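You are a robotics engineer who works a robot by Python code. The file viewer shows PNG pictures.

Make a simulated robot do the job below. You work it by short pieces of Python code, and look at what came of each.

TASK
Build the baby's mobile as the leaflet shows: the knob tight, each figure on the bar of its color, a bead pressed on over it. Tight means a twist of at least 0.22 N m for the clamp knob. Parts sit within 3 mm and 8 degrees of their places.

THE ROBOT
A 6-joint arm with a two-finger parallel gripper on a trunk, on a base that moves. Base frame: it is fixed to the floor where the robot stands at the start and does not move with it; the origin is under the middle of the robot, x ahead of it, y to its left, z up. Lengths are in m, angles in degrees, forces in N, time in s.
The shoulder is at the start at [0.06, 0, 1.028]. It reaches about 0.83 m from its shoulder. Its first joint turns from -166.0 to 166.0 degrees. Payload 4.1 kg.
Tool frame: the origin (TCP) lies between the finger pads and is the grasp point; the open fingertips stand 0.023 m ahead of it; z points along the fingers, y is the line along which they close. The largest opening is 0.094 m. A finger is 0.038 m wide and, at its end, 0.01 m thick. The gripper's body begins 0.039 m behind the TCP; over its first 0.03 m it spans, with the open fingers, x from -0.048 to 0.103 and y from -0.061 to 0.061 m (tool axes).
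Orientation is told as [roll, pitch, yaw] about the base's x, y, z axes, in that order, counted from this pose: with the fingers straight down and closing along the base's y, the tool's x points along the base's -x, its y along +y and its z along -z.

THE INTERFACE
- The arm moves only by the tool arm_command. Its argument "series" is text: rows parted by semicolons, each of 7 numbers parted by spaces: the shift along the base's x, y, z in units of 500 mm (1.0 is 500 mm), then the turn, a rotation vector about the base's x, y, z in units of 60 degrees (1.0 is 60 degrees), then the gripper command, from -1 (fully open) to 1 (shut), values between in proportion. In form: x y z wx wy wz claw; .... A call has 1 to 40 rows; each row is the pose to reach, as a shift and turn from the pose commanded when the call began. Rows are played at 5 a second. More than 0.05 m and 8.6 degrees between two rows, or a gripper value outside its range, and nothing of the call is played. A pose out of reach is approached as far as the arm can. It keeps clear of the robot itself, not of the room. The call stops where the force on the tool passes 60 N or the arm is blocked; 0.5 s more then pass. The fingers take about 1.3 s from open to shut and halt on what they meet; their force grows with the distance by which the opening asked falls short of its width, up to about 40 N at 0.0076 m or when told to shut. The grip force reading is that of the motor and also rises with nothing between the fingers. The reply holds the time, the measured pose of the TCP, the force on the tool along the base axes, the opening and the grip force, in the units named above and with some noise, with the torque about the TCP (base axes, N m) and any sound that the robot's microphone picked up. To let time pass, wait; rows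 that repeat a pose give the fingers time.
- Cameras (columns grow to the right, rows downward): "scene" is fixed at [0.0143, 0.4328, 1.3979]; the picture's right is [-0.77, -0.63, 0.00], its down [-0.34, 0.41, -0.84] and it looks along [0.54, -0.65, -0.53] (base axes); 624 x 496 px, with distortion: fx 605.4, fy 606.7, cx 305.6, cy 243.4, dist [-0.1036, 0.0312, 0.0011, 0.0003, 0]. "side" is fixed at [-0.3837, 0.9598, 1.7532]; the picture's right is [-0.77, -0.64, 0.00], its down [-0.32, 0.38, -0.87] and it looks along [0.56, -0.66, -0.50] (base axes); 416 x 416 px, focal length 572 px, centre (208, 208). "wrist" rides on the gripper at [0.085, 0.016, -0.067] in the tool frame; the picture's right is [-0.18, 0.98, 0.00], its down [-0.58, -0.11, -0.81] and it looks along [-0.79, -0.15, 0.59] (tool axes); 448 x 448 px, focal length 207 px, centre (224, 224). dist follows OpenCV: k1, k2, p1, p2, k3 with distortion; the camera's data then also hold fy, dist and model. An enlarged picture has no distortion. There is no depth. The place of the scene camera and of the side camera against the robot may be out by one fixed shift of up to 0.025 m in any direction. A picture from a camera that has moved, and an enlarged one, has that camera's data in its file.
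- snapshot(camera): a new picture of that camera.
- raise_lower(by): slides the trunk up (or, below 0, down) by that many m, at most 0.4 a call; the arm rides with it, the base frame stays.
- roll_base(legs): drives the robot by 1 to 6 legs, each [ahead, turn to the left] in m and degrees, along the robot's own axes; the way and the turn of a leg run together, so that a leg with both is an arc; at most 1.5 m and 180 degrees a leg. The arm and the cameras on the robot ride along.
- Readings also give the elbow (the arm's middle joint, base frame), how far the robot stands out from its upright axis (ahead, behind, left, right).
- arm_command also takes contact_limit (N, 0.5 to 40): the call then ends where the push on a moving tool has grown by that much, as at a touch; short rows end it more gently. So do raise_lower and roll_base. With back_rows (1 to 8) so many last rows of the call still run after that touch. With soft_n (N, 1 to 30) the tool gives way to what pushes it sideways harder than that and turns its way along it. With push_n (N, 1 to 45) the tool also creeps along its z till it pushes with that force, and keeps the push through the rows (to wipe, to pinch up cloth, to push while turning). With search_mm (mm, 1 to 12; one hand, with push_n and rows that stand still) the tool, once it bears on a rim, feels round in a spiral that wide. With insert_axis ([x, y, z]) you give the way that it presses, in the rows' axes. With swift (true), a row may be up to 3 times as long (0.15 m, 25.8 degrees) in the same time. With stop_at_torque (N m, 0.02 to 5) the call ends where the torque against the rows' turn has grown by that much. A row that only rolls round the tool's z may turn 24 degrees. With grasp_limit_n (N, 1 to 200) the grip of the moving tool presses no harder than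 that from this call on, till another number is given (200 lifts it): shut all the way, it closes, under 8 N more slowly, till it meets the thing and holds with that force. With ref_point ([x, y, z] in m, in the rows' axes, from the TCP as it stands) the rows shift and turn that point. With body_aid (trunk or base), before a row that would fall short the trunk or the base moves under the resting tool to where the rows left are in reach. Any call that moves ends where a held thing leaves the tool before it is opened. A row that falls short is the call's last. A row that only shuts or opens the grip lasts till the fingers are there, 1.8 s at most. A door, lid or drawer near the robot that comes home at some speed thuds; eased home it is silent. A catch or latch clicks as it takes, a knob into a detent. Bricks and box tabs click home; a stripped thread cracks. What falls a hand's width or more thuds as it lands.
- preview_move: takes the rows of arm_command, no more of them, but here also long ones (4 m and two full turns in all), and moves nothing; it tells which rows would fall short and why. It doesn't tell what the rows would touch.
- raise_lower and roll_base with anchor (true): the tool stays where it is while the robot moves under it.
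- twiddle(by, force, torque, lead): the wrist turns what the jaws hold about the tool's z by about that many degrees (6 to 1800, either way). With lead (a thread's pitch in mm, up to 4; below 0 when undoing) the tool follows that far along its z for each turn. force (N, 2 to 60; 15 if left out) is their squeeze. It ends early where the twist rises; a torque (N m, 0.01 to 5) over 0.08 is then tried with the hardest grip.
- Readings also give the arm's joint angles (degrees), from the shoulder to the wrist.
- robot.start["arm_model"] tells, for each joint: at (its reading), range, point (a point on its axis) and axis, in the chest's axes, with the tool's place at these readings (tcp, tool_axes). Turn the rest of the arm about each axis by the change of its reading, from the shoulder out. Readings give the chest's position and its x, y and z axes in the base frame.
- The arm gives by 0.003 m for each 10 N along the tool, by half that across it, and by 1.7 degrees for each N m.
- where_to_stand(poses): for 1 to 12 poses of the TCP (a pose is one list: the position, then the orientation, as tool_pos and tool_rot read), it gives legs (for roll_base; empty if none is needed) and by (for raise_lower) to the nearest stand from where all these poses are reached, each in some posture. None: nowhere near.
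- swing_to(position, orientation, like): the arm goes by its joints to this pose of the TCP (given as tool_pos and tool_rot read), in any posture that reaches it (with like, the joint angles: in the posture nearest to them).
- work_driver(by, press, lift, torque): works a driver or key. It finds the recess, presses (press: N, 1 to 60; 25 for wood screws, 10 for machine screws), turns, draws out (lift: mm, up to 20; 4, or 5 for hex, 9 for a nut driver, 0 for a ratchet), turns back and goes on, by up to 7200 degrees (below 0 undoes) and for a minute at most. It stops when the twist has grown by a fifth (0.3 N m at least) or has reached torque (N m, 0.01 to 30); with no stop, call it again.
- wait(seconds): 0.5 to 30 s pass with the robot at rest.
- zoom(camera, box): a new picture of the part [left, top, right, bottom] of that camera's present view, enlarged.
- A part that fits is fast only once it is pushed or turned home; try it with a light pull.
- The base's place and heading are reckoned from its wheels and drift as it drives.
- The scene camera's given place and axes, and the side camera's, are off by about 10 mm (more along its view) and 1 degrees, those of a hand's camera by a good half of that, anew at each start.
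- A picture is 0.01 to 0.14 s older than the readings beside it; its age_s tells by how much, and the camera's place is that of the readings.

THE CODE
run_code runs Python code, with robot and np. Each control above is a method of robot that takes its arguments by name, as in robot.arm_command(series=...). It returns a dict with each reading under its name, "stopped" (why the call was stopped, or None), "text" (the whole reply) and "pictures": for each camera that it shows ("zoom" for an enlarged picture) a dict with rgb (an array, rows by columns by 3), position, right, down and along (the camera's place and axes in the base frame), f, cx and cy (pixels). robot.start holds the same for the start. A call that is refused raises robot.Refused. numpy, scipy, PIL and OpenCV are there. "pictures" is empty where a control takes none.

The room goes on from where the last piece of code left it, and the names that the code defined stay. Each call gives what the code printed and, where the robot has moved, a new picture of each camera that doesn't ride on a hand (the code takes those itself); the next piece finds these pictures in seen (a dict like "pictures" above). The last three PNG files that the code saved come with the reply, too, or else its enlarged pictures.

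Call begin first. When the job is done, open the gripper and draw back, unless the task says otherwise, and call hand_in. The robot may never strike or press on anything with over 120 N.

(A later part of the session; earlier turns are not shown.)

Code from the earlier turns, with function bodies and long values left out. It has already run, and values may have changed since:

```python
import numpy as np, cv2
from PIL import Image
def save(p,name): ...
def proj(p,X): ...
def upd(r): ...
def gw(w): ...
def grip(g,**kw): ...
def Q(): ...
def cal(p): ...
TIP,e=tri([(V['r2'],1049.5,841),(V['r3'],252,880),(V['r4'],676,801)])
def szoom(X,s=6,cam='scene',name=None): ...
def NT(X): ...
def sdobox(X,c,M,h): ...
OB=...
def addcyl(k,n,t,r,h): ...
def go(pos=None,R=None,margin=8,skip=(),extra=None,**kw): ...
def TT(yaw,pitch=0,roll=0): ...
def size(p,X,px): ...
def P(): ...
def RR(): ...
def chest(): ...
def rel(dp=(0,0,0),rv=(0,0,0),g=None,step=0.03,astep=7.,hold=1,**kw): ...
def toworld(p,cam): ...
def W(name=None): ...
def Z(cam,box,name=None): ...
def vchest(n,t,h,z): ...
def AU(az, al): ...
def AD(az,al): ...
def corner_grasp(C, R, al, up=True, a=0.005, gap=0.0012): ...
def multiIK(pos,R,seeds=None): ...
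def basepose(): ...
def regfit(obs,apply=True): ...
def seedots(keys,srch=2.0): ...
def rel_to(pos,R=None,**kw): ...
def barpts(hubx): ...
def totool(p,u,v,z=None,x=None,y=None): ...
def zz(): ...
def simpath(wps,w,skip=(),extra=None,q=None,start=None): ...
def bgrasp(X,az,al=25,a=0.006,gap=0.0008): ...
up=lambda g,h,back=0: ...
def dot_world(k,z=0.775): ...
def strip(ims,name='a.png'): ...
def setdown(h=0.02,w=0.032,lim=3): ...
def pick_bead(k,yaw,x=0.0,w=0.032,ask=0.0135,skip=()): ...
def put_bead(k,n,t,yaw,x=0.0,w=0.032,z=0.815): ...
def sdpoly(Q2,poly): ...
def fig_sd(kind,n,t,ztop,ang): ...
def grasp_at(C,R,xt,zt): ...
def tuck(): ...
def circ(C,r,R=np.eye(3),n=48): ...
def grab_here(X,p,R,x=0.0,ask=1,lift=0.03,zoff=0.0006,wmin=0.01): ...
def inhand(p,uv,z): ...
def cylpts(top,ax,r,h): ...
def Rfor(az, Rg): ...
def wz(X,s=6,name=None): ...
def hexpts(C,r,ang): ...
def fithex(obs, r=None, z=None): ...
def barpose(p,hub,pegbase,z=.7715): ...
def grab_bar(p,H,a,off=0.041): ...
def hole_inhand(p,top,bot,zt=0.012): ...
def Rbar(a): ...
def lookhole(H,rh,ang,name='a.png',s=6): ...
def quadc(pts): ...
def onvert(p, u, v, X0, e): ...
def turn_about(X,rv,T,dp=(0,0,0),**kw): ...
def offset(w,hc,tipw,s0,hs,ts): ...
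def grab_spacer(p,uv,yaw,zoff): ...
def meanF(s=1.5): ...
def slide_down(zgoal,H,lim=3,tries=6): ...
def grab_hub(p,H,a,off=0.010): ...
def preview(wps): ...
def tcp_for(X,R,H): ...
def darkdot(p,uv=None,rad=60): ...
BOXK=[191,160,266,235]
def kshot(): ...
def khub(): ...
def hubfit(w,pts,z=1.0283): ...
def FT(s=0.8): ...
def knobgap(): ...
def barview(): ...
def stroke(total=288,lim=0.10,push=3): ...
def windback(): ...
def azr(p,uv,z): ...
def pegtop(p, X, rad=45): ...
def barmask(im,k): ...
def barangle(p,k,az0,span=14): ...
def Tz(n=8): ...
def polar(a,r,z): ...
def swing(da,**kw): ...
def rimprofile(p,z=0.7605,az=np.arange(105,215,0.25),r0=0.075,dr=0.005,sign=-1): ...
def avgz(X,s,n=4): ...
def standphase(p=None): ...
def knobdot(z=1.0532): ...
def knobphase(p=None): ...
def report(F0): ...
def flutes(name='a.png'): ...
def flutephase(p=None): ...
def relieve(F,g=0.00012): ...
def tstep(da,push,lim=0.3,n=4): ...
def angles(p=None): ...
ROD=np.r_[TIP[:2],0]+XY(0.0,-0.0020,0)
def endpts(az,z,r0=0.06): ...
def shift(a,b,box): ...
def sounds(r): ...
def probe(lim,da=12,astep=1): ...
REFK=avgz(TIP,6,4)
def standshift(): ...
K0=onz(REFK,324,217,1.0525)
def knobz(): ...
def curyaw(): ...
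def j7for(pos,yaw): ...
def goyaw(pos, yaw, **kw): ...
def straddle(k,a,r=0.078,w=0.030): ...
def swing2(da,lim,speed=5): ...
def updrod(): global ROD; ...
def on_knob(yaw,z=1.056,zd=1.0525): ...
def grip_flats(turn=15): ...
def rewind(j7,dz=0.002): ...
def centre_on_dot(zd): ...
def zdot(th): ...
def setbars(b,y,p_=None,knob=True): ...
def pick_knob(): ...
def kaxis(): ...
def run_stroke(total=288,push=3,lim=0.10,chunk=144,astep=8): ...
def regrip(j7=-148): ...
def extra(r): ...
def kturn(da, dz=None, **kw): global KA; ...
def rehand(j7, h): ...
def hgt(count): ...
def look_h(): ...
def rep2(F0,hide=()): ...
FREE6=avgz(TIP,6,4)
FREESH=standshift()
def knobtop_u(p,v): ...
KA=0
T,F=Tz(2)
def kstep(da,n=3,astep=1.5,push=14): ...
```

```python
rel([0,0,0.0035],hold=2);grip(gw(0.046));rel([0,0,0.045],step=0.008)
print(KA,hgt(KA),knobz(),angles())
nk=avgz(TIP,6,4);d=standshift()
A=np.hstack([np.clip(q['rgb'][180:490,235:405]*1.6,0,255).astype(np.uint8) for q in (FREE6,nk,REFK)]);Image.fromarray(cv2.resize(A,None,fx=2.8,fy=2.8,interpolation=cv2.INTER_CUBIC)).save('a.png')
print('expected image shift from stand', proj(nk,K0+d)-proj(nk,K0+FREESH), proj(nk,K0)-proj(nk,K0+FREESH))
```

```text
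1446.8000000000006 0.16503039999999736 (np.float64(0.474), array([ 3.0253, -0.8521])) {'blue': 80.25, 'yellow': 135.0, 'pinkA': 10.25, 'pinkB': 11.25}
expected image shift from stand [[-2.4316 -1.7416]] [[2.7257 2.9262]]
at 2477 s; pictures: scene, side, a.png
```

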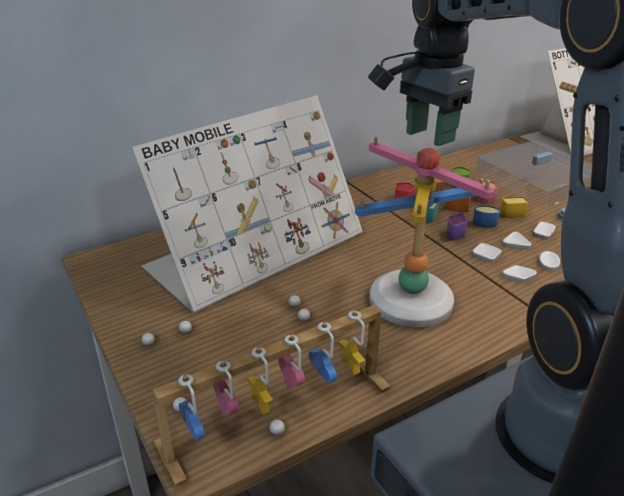

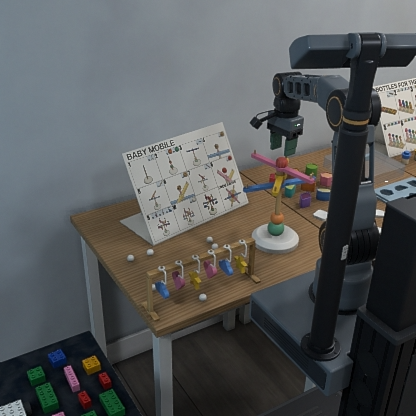

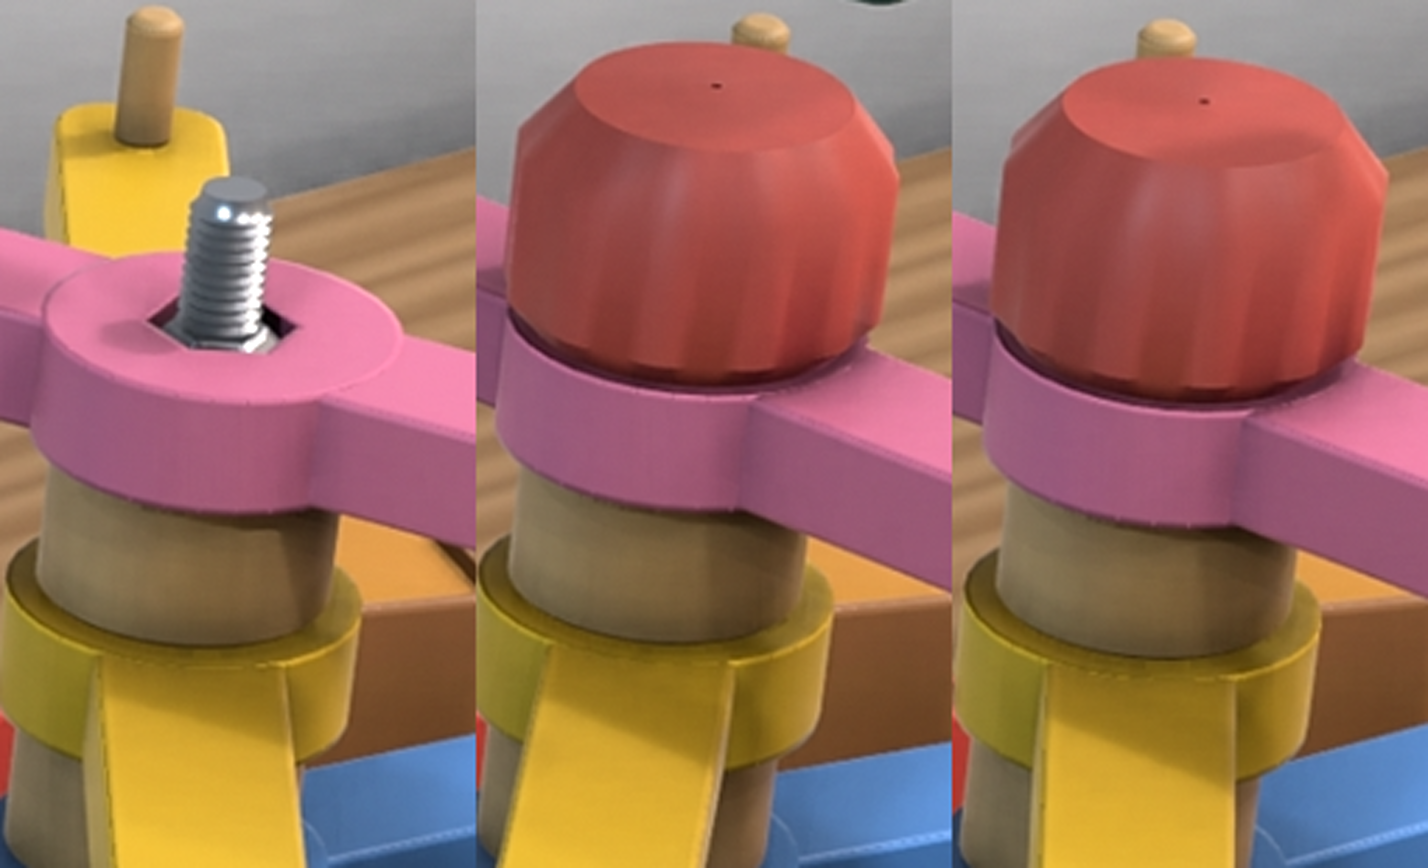

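```python
import inspect
print(P(),KA)
```

```text
[ 0.4292 -0.3661  1.098 ] 1446.8000000000006
at 2477 s; pictures: none, as the robot has not moved
```

```python
print(angles(),standphase(),knobz(),Q(),curyaw())
p=szoom(TIP-[0,0,.03],3);w=W()
import PIL.Image as I
I.fromarray(p['rgb']).save('a.png');I.fromarray(w['rgb']).save('b.png')
s=robot.snapshot(camera='scene')['pictures']['scene'];I.fromarray(s['rgb']).save('c.png')
```

```text
{'blue': 80.25, 'yellow': 135.25, 'pinkA': 10.25, 'pinkB': 11.25} (np.float64(82.81), np.float64(0.063)) (np.float64(0.484), array([ 3.0323, -0.8502])) [13.2  5.7 98.8  0.  75.7 69.4] -82.8905873904606
at 2477 s; pictures: a.png, b.png, c.png
```

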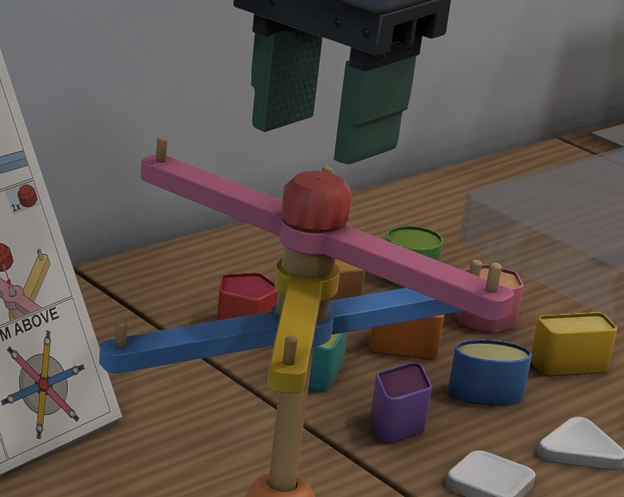

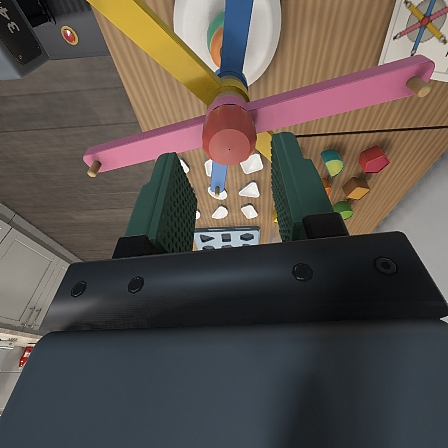

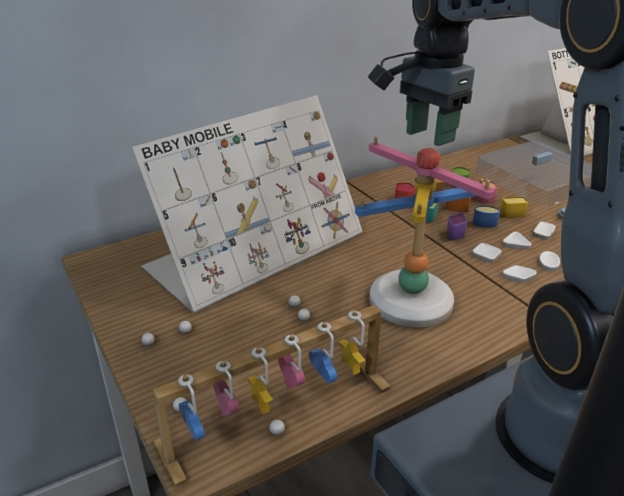

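```python
setbars(80.25,135.0,10.7,knob=False);OB.pop('knob',None)
on_knob(curyaw()+60,1.056,1.053);grip_flats()
print(Q(),P())
rel([0,0,0],hold=5,push_n=14);print(Tz(3))
for i in range(3): r,T,a=kstep(15,n=3,astep=5)
save(barview()) if False else I.fromarray(barview()).save('a.png')
```

```text
grip 0.0338 [-0.1 -0.1  0. ]
[ 13.4   6.9 104.5   0.2  68.6   9. ] [ 0.428  -0.3665  1.0567]
(array([-0.04 ,  0.137,  0.113]), array([-0. ,  0.5, 13.6]))
1461.6 0.19 0.11 [-0.3  0.9 15.3] 0.0338 [80.25, 135.0, 10.0, 10.75] 82.85 []
1476.4 0.21 0.17 [ 2.   2.7 13. ] 0.0338 [80.0, 134.75, 9.25, 10.25] 82.85 []
1491.4 0.22 0.193 [ 3.4  0.1 15.3] 0.0338 [80.0, 134.5, 8.75, 9.5] 82.83 []
at 2498 s; pictures: scene, side, a.png
```

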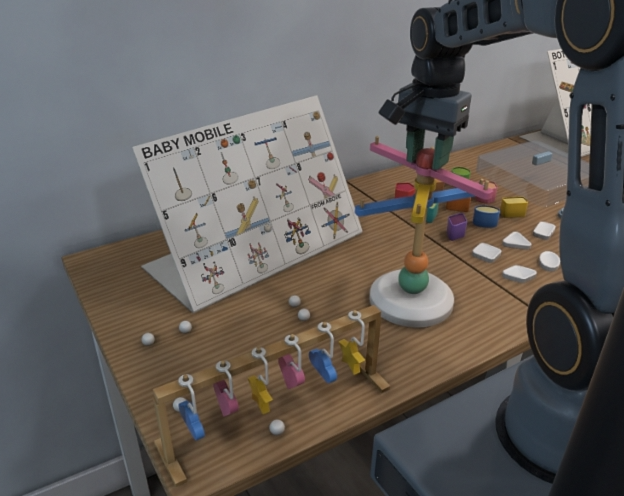

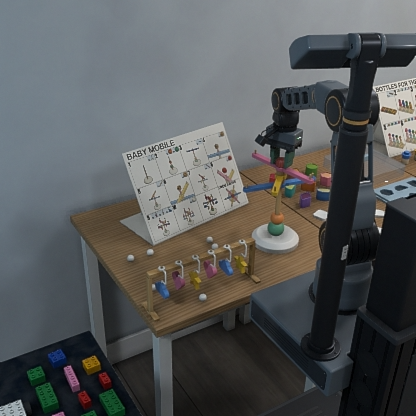

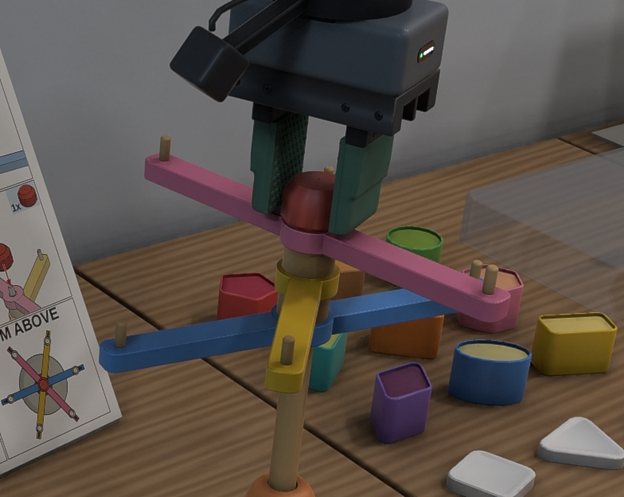

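```python
for i in range(4):
    r,T,a=kstep(15,n=3,astep=7.5)
    if T[2]>0.33 or a['pinkA']<3.5: break
I.fromarray(barview()).save('a.png');print(Q())
```

```text
1506.3 0.27 0.237 [ 3.6  0.1 13. ] 0.0338 [80.0, 134.25, 8.25, 9.0] 82.83 []
1521.1 0.29 0.223 [ 4.1 -0.  12.7] 0.0338 [79.75, 134.25, 7.5, 8.5] 82.84 []
1536.2 0.3 0.253 [ 3.8 -0.2 15.1] 0.0338 [79.75, 134.0, 6.75, 7.75] 82.83 []
1551.0 0.4 0.26 [ 3.5  0.1 15.5] 0.0338 [79.75, 133.75, 5.75, 6.75] 82.79 []
[ 12.9   7.2 104.3  -0.4  68.1 114.5]
at 2509 s; pictures: scene, side, a.png
```

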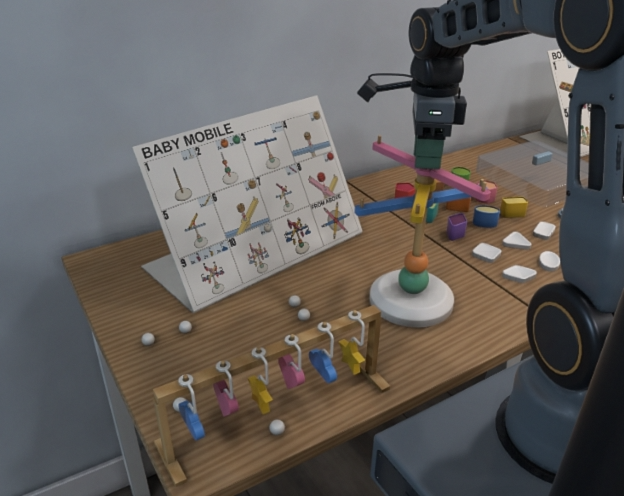

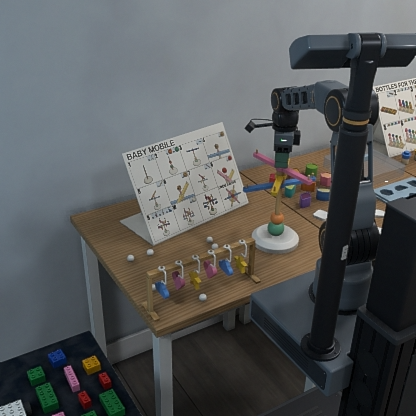

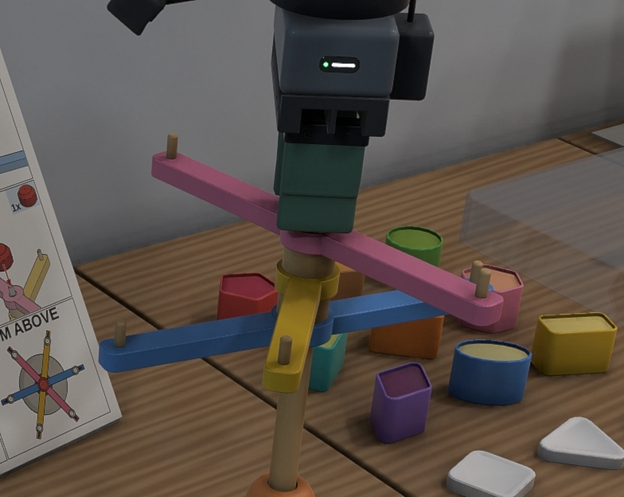

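```python
print(P(),Tz(4),angles())
grip(gw(0.046));rel([0,0,0.045],step=0.01,hold=1)
goyaw(np.r_[ROD[:2],1.10],curyaw()+120)
print(Q(),angles(),standphase());print(knobz(),knobz())
I.fromarray(szoom(TIP,6)['rgb']).save('a.png')
```

```text
[ 0.4309 -0.3661  1.0566] (array([-0.072,  0.035,  0.26 ]), array([ 3.6, -0.2, 15.2])) {'blue': 79.75, 'yellow': 134.0, 'pinkA': 6.0, 'pinkB': 7.0}
[13.3  5.7 98.4  0.  76.  -6. ] {'blue': 80.0, 'yellow': 134.75, 'pinkA': 6.75, 'pinkB': 7.75} (np.float64(82.77), np.float64(0.063))
(np.float64(0.078), array([ 2.999 , -0.8768])) (np.float64(0.066), array([ 3.0014, -0.8827]))
at 2518 s; pictures: scene, side, a.png
```

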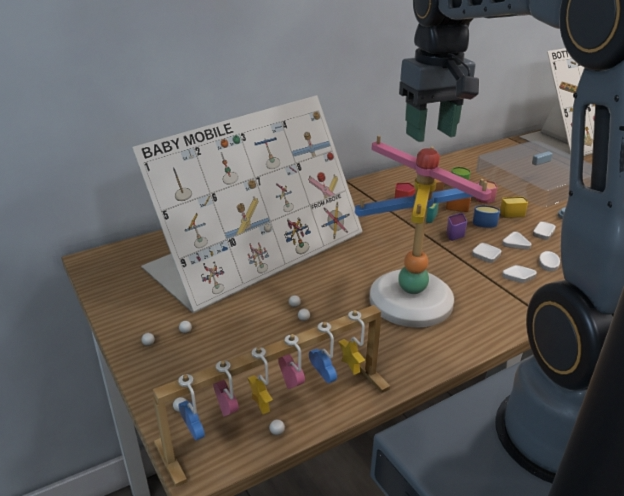

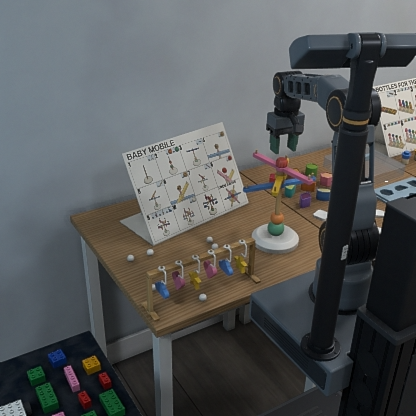

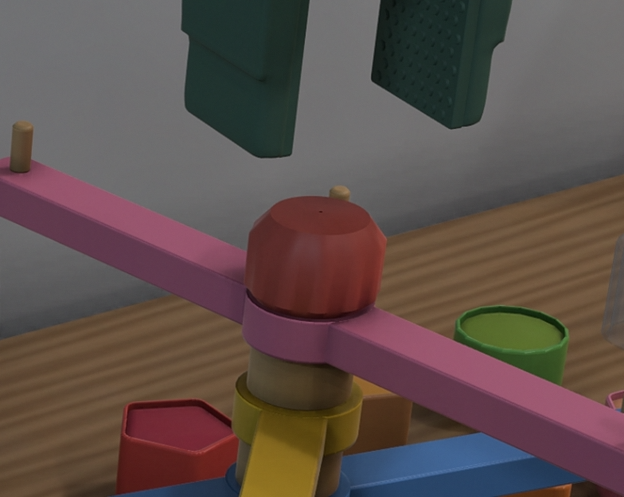

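```python
for i in range(4):
    print(angles(),[knobphase() for j in range(2)])
    upd(robot.wait(seconds=8))
print(knobz())
I.fromarray(avgz(TIP-[0,0,.01],6,3)['rgb']).save('a.png')
```

```text
{'blue': 80.0, 'yellow': 134.75, 'pinkA': 6.75, 'pinkB': 7.75} [(np.float64(29.6), np.float64(0.0131)), (np.float64(29.8), np.float64(0.013))]
{'blue': 80.0, 'yellow': 134.75, 'pinkA': 6.75, 'pinkB': 7.75} [(np.float64(29.7), np.float64(0.0131)), (np.float64(29.6), np.float64(0.013))]
{'blue': 80.0, 'yellow': 134.75, 'pinkA': 6.75, 'pinkB': 7.75} [(np.float64(29.5), np.float64(0.0134)), (np.float64(29.6), np.float64(0.0132))]
{'blue': 80.0, 'yellow': 134.75, 'pinkA': 6.75, 'pinkB': 7.75} [(np.float64(29.9), np.float64(0.0132)), (np.float64(29.7), np.float64(0.0134))]
(np.float64(0.062), array([ 3.0014, -0.8827]))
Traceback (most recent call last):
  File "code222", line 5, in <module>
    I.fromarray(avgz(TIP-[0,0,.01],6,3)['rgb']).save('a.png')
    ~~~~~~~~~~~^^^^^^^^^^^^^^^^^^^^^^^^^^^^^^^^
TypeError: Cannot handle this data type: (1, 1, 3), <f8
at 2550 s; pictures: scene, side, 3295_zoom.png, 3296_zoom.png, 3297_zoom.png
```

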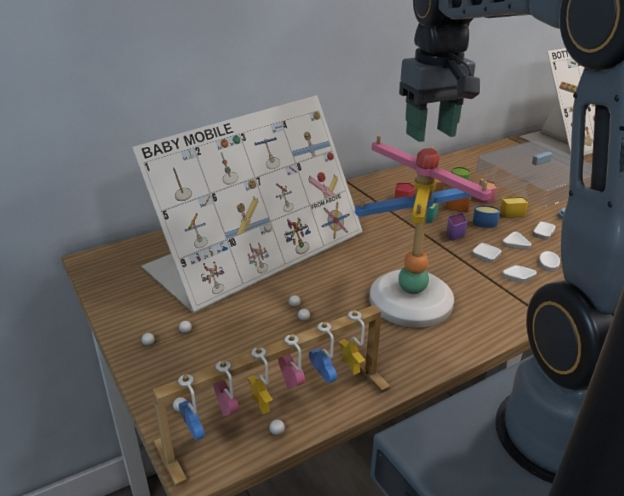

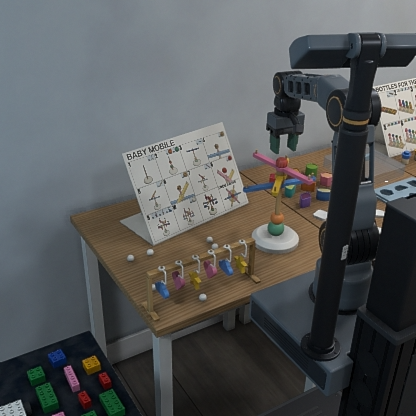

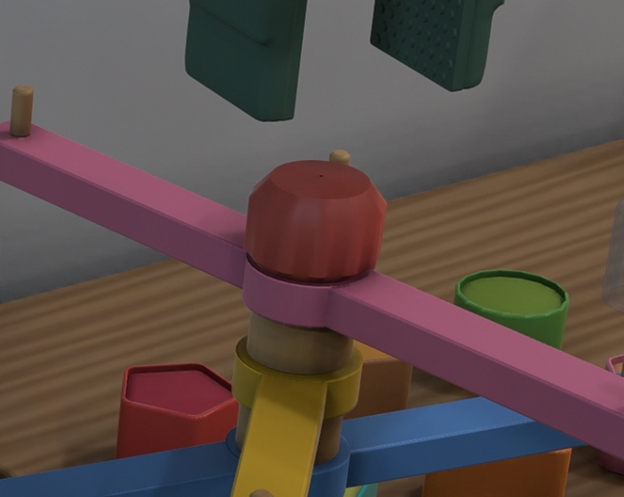

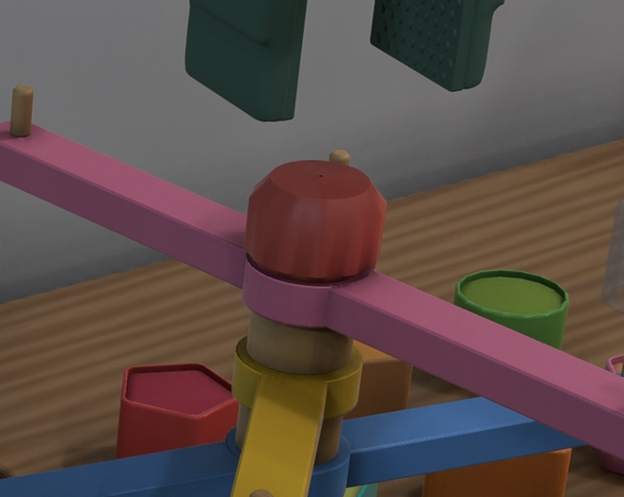

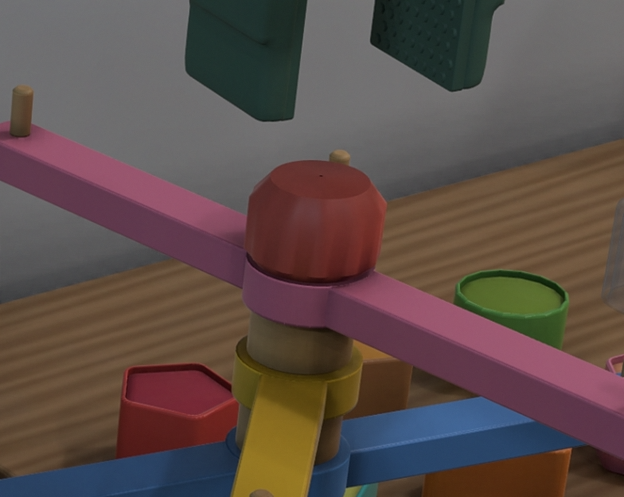

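```python
setbars(80.0,134.75,7.2,knob=False)
on_knob(curyaw()-14.5,1.056,1.053);grip_flats()
print(Q(),P())
rel([0,0,0],hold=5,push_n=14);print(Tz(3))
for i in range(4):
    r,T,a=kstep(6,n=4,astep=3)
    if T[2]>0.36 or a['pinkA']<3: break
I.fromarray(barview()).save('a.png')
```

```text
grip 0.0338 [-0.5 -0.5  0.2]
[ 13.3   7.3 104.   -0.1  69.1  -6.3] [ 0.4283 -0.368   1.0562]
(array([-0.07 ,  0.16 ,  0.173]), array([ 0.1,  0.2, 13.3]))
1556.5 0.25 0.22 [-0.4  0.4 15.1] 0.0338 [80.0, 134.75, 6.75, 7.75] 82.72 []
1561.9 0.38 0.235 [-0.6  0.1 14.8] 0.0338 [79.75, 134.25, 5.75, 6.75] 82.73 []
1567.8 0.35 0.3 [-0.4  0.3 13.2] 0.0342 [79.75, 133.75, 4.5, 5.5] 82.74 []
1573.2 0.49 0.302 [-0.7  0.5 12.9] 0.0342 [79.5, 133.5, 3.5, 4.75] 82.78 []
at 2576 s; pictures: scene, side, a.png
```

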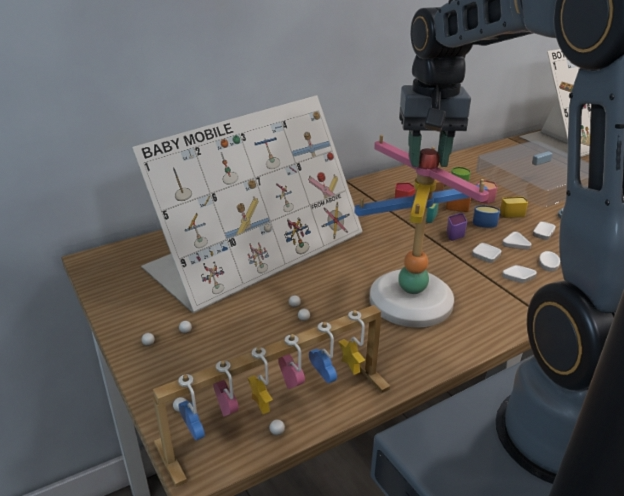

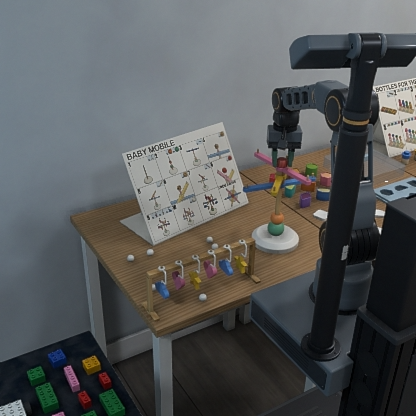

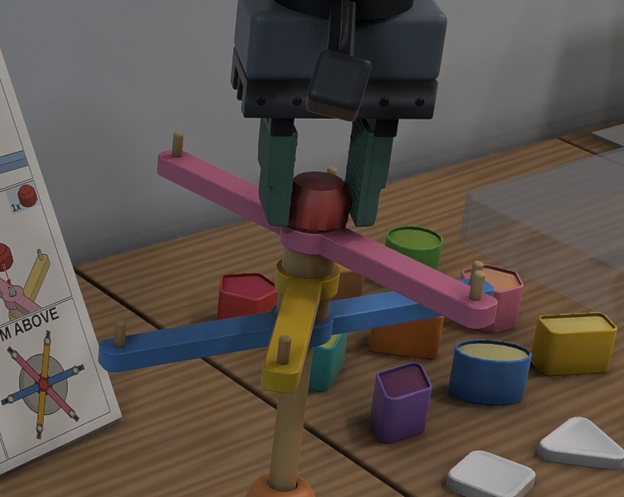

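```python
print(Tz(6),angles())
for i in range(7):
    r=kturn(-1,dz=0,astep=0.5,hold=2);T,F=Tz(5);a=angles();print(round(KA,1),r['wrist_torque'][2],T[2],F,r['width'],list(a.values()))
    if T[2]<-0.12: break
I.fromarray(barview()).save('a.png')
```

```text
(array([-0.012,  0.02 ,  0.27 ]), array([-0.5,  0.5, 13. ])) {'blue': 79.75, 'yellow': 134.0, 'pinkA': 4.0, 'pinkB': 5.0}
1572.6 0.13 0.18 [-0.9  0.5 15.2] 0.0342 [80.0, 134.75, 5.0, 5.75]
1572.0 0.12 0.166 [-0.7  0.4 15.3] 0.0342 [80.5, 135.5, 6.25, 7.0]
1571.3 0.09 0.172 [-0.9  0.4 15.2] 0.0341 [80.75, 136.0, 7.0, 7.75]
1570.4 0.04 0.16 [-1.4  0.6 15.2] 0.0341 [81.0, 136.75, 8.5, 9.0]
1569.8 0.06 0.112 [-1.7  0.5 12.8] 0.0341 [81.0, 137.5, 9.5, 10.0]
1568.8 0.05 0.072 [-1.8  0.4 12.4] 0.0341 [81.75, 138.25, 10.75, 11.25]
1568.3 0.06 0.06 [-1.2  0.5 12.8] 0.0341 [82.0, 138.75, 11.5, 11.75]
at 2603 s; pictures: scene, side, a.png
```

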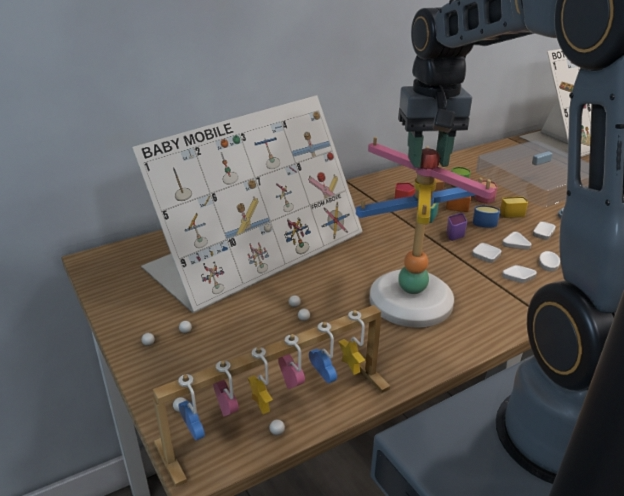

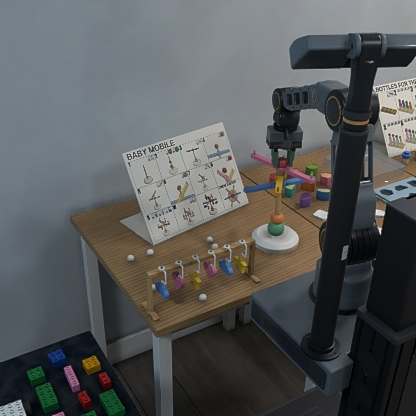

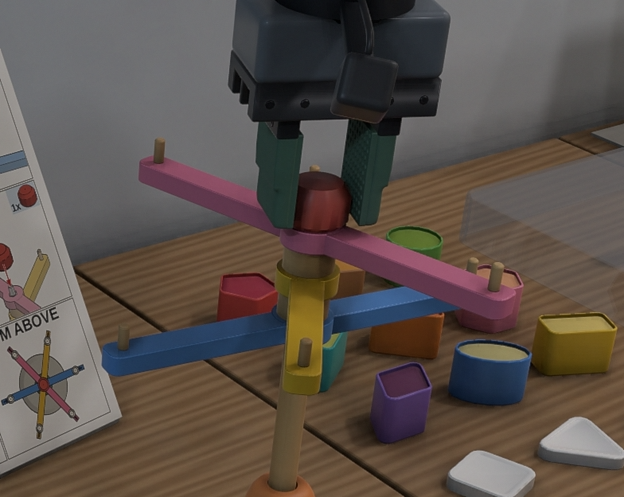

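```python
def hexS(ang): # static twist expected from the pink bar's drag alone
    return float(np.interp(82.8-60-ang,[8,12.5,13.7,15,16.6,18.8,24],[0.05,0.16,0.19,0.23,0.26,0.30,0.38]))
for i in range(4):
    r,T,a=kstep(12,n=4,astep=12);pk=(a['pinkA']+a['pinkB'])/2;print('  over',round(T[2]-hexS(pk),3))
    if T[2]-hexS(pk)>0.09 or pk<1.5 or sounds(r): break
I.fromarray(barview()).save('a.png');print(Q())
```

```text
1579.2 0.44 0.232 [-0.8  0.5 12.8] 0.0341 [81.0, 137.5, 9.5, 10.0] 82.73 []
  over 0.058
1590.8 0.5 0.295 [ 1.   2.1 12.8] 0.0341 [80.75, 136.25, 7.25, 8.0] 82.71 []
  over 0.062
1602.0 0.55 0.285 [ 0.6 -1.8 12.5] 0.0341 [80.25, 135.25, 5.5, 6.5] 82.73 []
  over 0.021
1613.7 0.39 0.352 [ 3.2  0.4 12.1] 0.0348 [80.25, 135.25, 5.75, 6.5] 82.73 []
  over 0.091
[ 13.2   7.  104.9   0.3  67.6  58.3]
at 2615 s; pictures: scene, side, a.png
```

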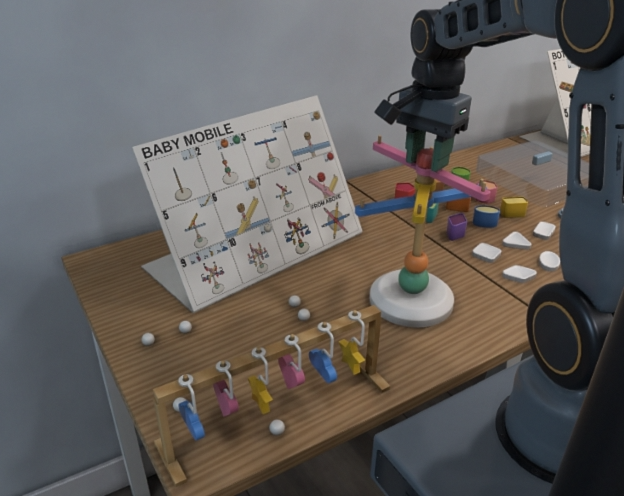

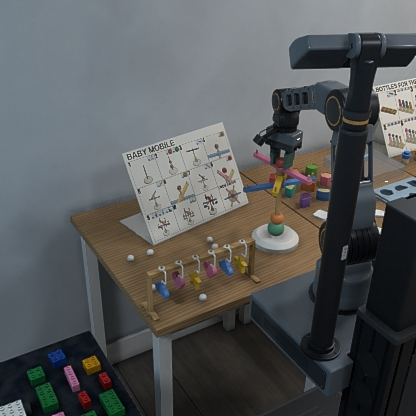

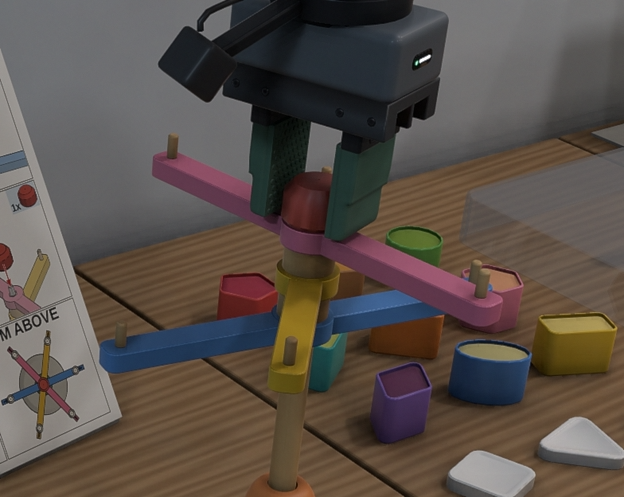

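```python
print(Tz(4),angles())
grip(gw(0.046));rel([0,0,0.045],step=0.01,hold=1)
goyaw(np.r_[ROD[:2],1.10],curyaw()+60)
print(Q(),curyaw(),angles(),standphase(),knobphase(),knobphase());print(knobz(),knobz())
upd(robot.wait(seconds=10));print(angles(),knobphase())
I.fromarray(szoom(TIP,6)['rgb']).save('a.png')
```

```text
(array([-0.08 ,  0.045,  0.255]), array([ 3.4,  0.3, 12.4])) {'blue': 80.25, 'yellow': 135.25, 'pinkA': 5.75, 'pinkB': 6.75}
[13.4  5.6 98.7  0.  75.7 -1. ] -12.690587390460603 {'blue': 80.5, 'yellow': 135.75, 'pinkA': 6.5, 'pinkB': 7.25} (np.float64(82.7), np.float64(0.063)) (np.float64(7.8), np.float64(0.0144)) (np.float64(7.7), np.float64(0.0141))
(np.float64(-0.114), array([ 2.9874, -0.8865])) (np.float64(-0.077), array([ 2.9898, -0.8924]))
{'blue': 80.5, 'yellow': 135.75, 'pinkA': 6.5, 'pinkB': 7.25} (np.float64(7.7), np.float64(0.0138))
at 2632 s; pictures: scene, side, a.png
```

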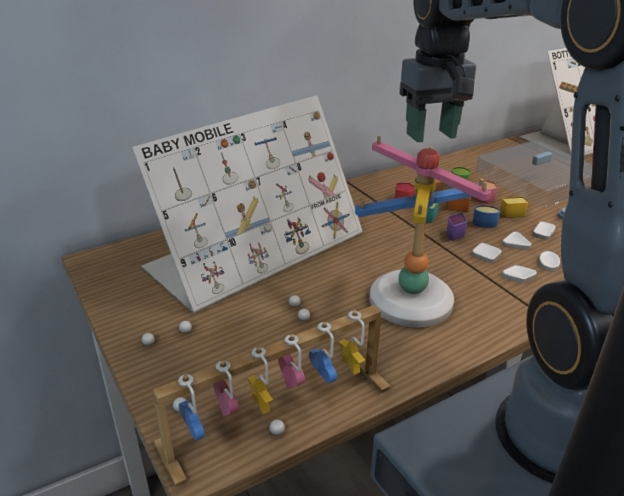

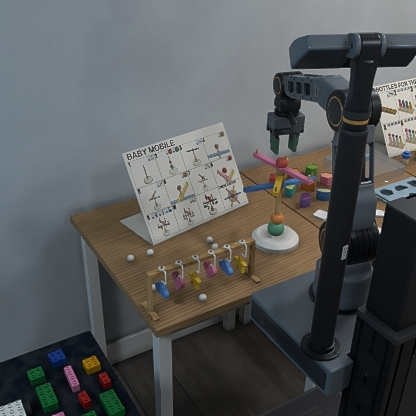

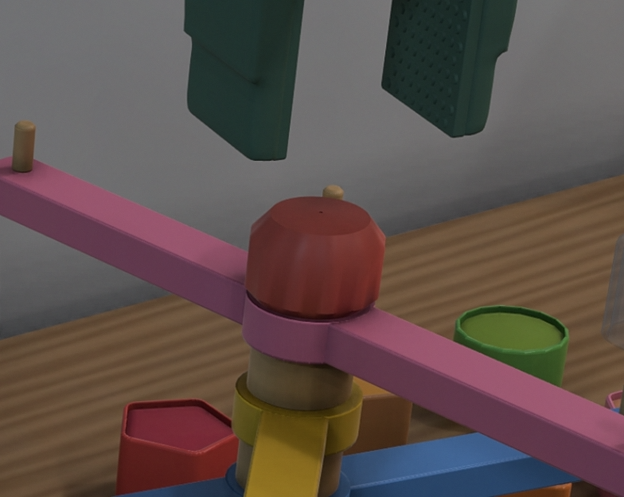

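```python
KA=1603.
setbars(80.5,135.75,6.9,knob=False)
on_knob(-1.7,1.056,1.053);grip_flats()
print(Q(),P(),Tz(6),angles())
for i in range(5):
    r=kturn(-1,dz=0,astep=0.5,hold=2);T,F=Tz(5);a=angles();print(round(KA,1),r['wrist_torque'][2],T[2],F,r['width'],list(a.values()),standphase()[0])
    if T[2]<-0.13: break
I.fromarray(barview()).save('a.png')
```

```text
grip 0.0339 [-0.9 -0.  -0.1]
[ 13.3   7.2 104.4   0.   68.4 -12.8] [ 0.4287 -0.3667  1.0556] (array([-0.007, -0.01 ,  0.25 ]), array([-0.5, -0.5,  0. ])) {'blue': 80.75, 'yellow': 136.25, 'pinkA': 7.25, 'pinkB': 8.0}
1602.4 0.06 0.122 [-1.1  0.4 -3.5] 0.0339 [80.75, 136.75, 8.5, 8.75] 82.71
1601.8 0.03 0.108 [-1.3  0.4 -3.4] 0.0339 [81.0, 137.25, 9.25, 9.75] 82.74
1600.9 -0.01 0.044 [ 1.6  1.9 -3.1] 0.0339 [81.25, 138.0, 10.0, 10.75] 82.7
1600.1 -0.04 0.048 [ 1.6  2.6 -0.2] 0.0337 [82.25, 139.0, 11.25, 11.75] 83.0
1599.6 -0.02 0.076 [-0.4  0.2  0.1] 0.034 [82.75, 139.5, 12.5, 12.5] 83.21
at 2660 s; pictures: scene, side, a.png
```

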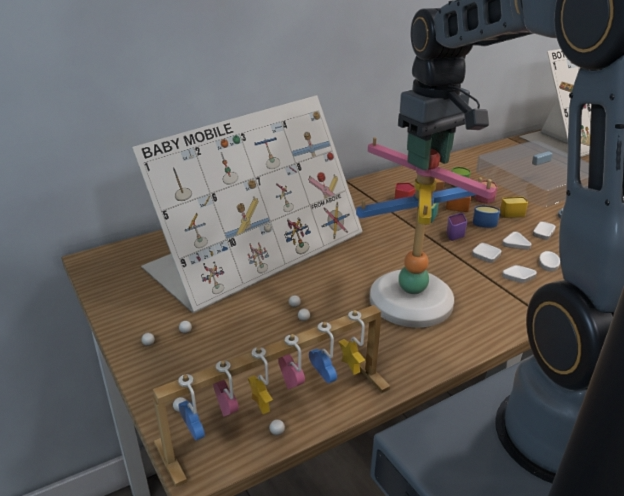

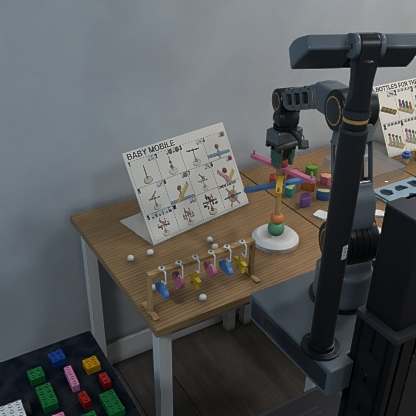

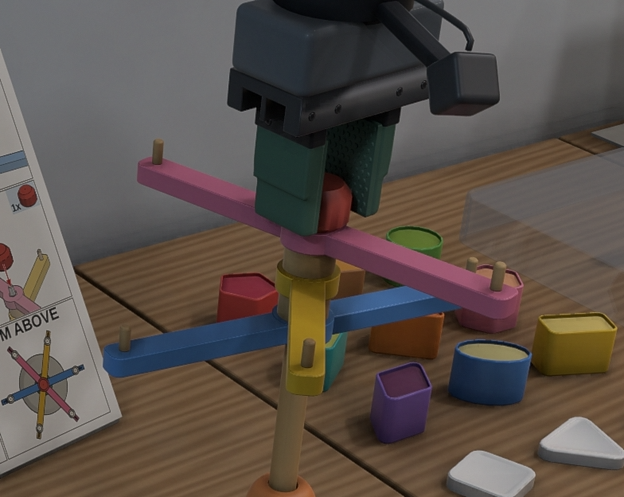

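```python
LOG=[]
def lift_measure(tag=''):
    y=curyaw();grip(gw(0.046));rel([0,0,0.045],step=0.012,hold=1)
    h=np.mean([knobz()[0] for i in range(2)]);a=angles();ph=knobphase()[0]
    LOG.append((tag,KA,h,ph,a));print(tag,'count',round(KA,1),'h',round(h,3),'line',round(hgt(KA),3),'phase',ph,list(a.values()),standphase()[0]);return y,h
def regrab(y,j7,h=0):
    a=30*round((Q()[5]-j7)/30);on_knob(y+a,1.056+h/1000,1.053+h/1000);grip_flats()
rel([0,0,0],hold=6,push_n=14)
KA=1598.
for i in range(4): r=kturn(-15,dz=0,astep=5,push_n=14);print(round(KA),r['wrist_torque'][2],r['width'],extra(r));relieve(np.array(r['contact_force']))
print(Tz(3));y,h=lift_measure('back')
I.fromarray(barview()).save('a.png')
```

```text
1584 -0.44 0.034 []
1570 -0.31 0.034 []
1555 -0.24 0.034 []
1541 -0.25 0.034 []
(array([ 0.15 , -0.053, -0.103]), array([ 0.9,  1.3, 14.7]))
back count 1540.6 h 0.001 line -0.17 phase 7.9 [87.75, 151.0, 31.5, 31.25] 83.21
at 2673 s; pictures: scene, side, a.png
```

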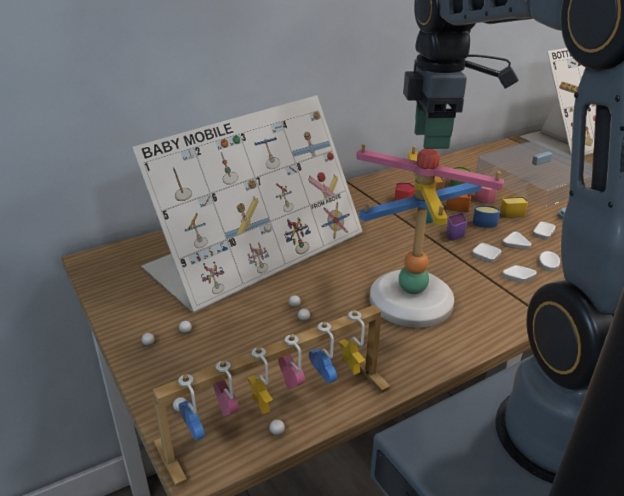

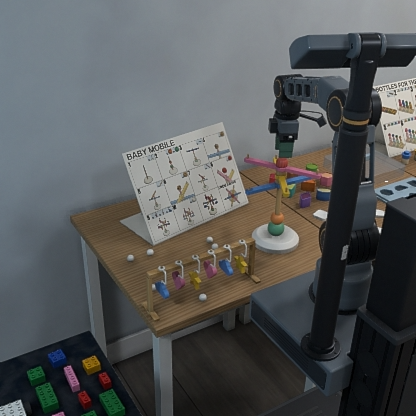

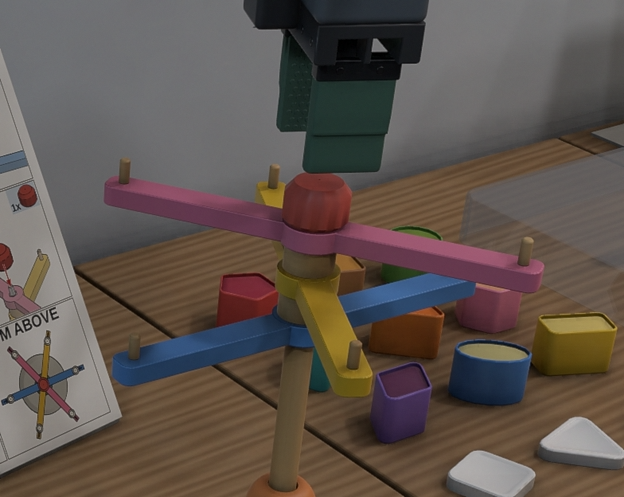

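```python
def ispic(v): return isinstance(v,dict) and 'rgb' in v and 'f' in v
for k,v in list(globals().items()):
    if ispic(v) and v['f']>3000 and abs(v['position'][2]-1.4)<0.05: print(k,v['rgb'].shape,v['rgb'].dtype,round(v['f']),proj(v,K0)[0].round(1))
import glob,os
fs=sorted(glob.glob('*zoom*.png'));print(len(fs),fs[:3],fs[-3:],os.getcwd())
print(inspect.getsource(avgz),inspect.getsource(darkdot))
I.fromarray(REFK['rgb'].astype(np.uint8)).save('a.png')
```

```text
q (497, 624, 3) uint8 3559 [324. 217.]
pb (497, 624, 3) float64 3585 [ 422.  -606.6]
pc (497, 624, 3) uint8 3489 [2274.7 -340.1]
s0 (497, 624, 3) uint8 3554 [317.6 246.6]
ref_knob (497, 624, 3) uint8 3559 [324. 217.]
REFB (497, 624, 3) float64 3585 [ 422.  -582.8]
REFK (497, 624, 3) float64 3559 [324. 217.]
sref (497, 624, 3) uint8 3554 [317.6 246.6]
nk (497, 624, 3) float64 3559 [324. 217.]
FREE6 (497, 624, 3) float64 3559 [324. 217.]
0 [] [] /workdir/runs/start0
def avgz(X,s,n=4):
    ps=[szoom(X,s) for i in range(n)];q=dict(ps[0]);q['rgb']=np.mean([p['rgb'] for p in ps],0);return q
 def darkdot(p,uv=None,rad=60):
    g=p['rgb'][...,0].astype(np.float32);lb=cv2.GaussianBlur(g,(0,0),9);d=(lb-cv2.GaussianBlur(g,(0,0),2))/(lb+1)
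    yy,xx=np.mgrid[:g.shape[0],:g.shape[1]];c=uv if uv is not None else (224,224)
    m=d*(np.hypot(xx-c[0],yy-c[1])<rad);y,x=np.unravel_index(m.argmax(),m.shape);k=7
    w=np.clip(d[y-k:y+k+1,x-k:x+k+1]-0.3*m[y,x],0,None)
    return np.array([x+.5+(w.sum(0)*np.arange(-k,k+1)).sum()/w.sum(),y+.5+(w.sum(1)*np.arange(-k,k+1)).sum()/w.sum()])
at 2673 s; pictures: a.png
```

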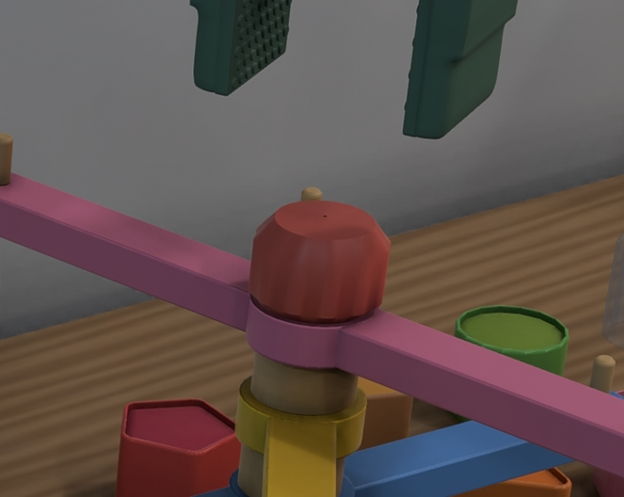

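```python
def dotv(p,d):
    uv=proj(p,K0+d)[0];g=p['rgb'][...,0].astype(np.float32);dd=cv2.GaussianBlur(g,(0,0),3)-cv2.GaussianBlur(g,(0,0),0.7)
    x0,y0=int(uv[0]),int(uv[1]);sub=dd[y0-7:y0+5,x0-6:x0+7];y,x=np.unravel_index(sub.argmax(),sub.shape);y+=y0-7;x+=x0-6
    w=np.clip(dd[y-2:y+3,x-2:x+3]-0.15*dd[y,x],0,None);k=np.arange(-2,3)
    return np.array([x+.5+(w.sum(0)*k).sum()/w.sum(),y+.5+(w.sum(1)*k).sum()/w.sum()])-uv
D0=dotv(REFK,np.zeros(3));PXMM=(proj(REFK,K0-[0,0,.001])[0]-proj(REFK,K0)[0])[1];print(D0,PXMM)
PICS={}
def lift_measure(tag='',rise=True):
    y=curyaw()
    if rise: grip(gw(0.046));rel([0,0,1.112-P()[2]],step=0.014,hold=1)
    h=np.mean([knobz()[0] for i in range(2)]);a=angles();ph=knobphase()[0];d=standshift();p=avgz(TIP,6,6);e=(dotv(p,d)-D0)/PXMM;PICS[(tag,round(KA))]=(p,d)
    LOG.append((tag,KA,h,-e[1],ph,a));print(tag,'count',round(KA,1),'h',round(h,3),'dot',(-e).round(3),'line',round(hgt(KA),3),'phase',ph,list(a.values()),standphase()[0],NT(d)[:2]*1000);return y,h
KA=1543.
y,h=lift_measure('back')
setbars(87.75,151,31.4,knob=False)
for j in range(5):
    regrab(y,0,h);rel([0,0,0],hold=5,push_n=10);Ts=[]
    for i in range(4): r=kturn(-15,dz=0,astep=7.5,push_n=10);Ts.append(r['wrist_torque'][2]);relieve(np.array(r['contact_force']))
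    print(Ts);y,h=lift_measure('back')
I.fromarray(barview()).save('a.png')
```

```text
[ 1.093  -0.6564] 3.5339452108242995
back count 1543.0 h 0.013 dot [-0.177 -0.008] line -0.179 phase 8.2 [87.75, 151.0, 31.25, 31.25] 83.2 [ 2.5517 -0.8599]
grip 0.0339 [-0.5 -0.7 -0.1]
[-0.31, -0.25, -0.27, -0.21]
back count 1483.1 h 0.126 dot [-0.24   0.116] line 0.035 phase 7.7 [88.0, 151.5, 34.25, 34.5] 83.26 [ 2.6143 -0.8034]
grip 0.034 [-1.  -1.2  0.1]
[-0.15, -0.18, -0.15, -0.14]
back count 1423.4 h 0.298 dot [-0.223  0.337] line 0.249 phase 6.9 [87.5, 150.5, 33.0, 33.75] 83.26 [ 2.6174 -0.7982]
grip 0.0342 [0.3 0.2 0.1]
[-0.14, -0.1, -0.1, -0.1]
back count 1363.4 h 0.528 dot [-0.263  0.532] line 0.463 phase 6.9 [87.25, 149.75, 31.25, 32.5] 83.28 [ 2.6307 -0.8054]
grip 0.0337 [-0.1 -0.4  0.1]
[-0.09, -0.04, -0.04, -0.04]
back count 1303.6 h 0.692 dot [-0.287  0.742] line 0.677 phase 7.2 [87.0, 149.25, 29.5, 30.5] 83.25 [ 2.6165 -0.7898]
grip 0.034 [-0.5 -0.5  0.3]
[-0.05, -0.06, -0.02, -0.01]
back count 1244.1 h 0.902 dot [-0.3   0.99] line 0.889 phase 7.1 [87.0, 149.25, 29.25, 30.25] 83.25 [ 2.6312 -0.7749]
at 2769 s; pictures: scene, side, a.png
```

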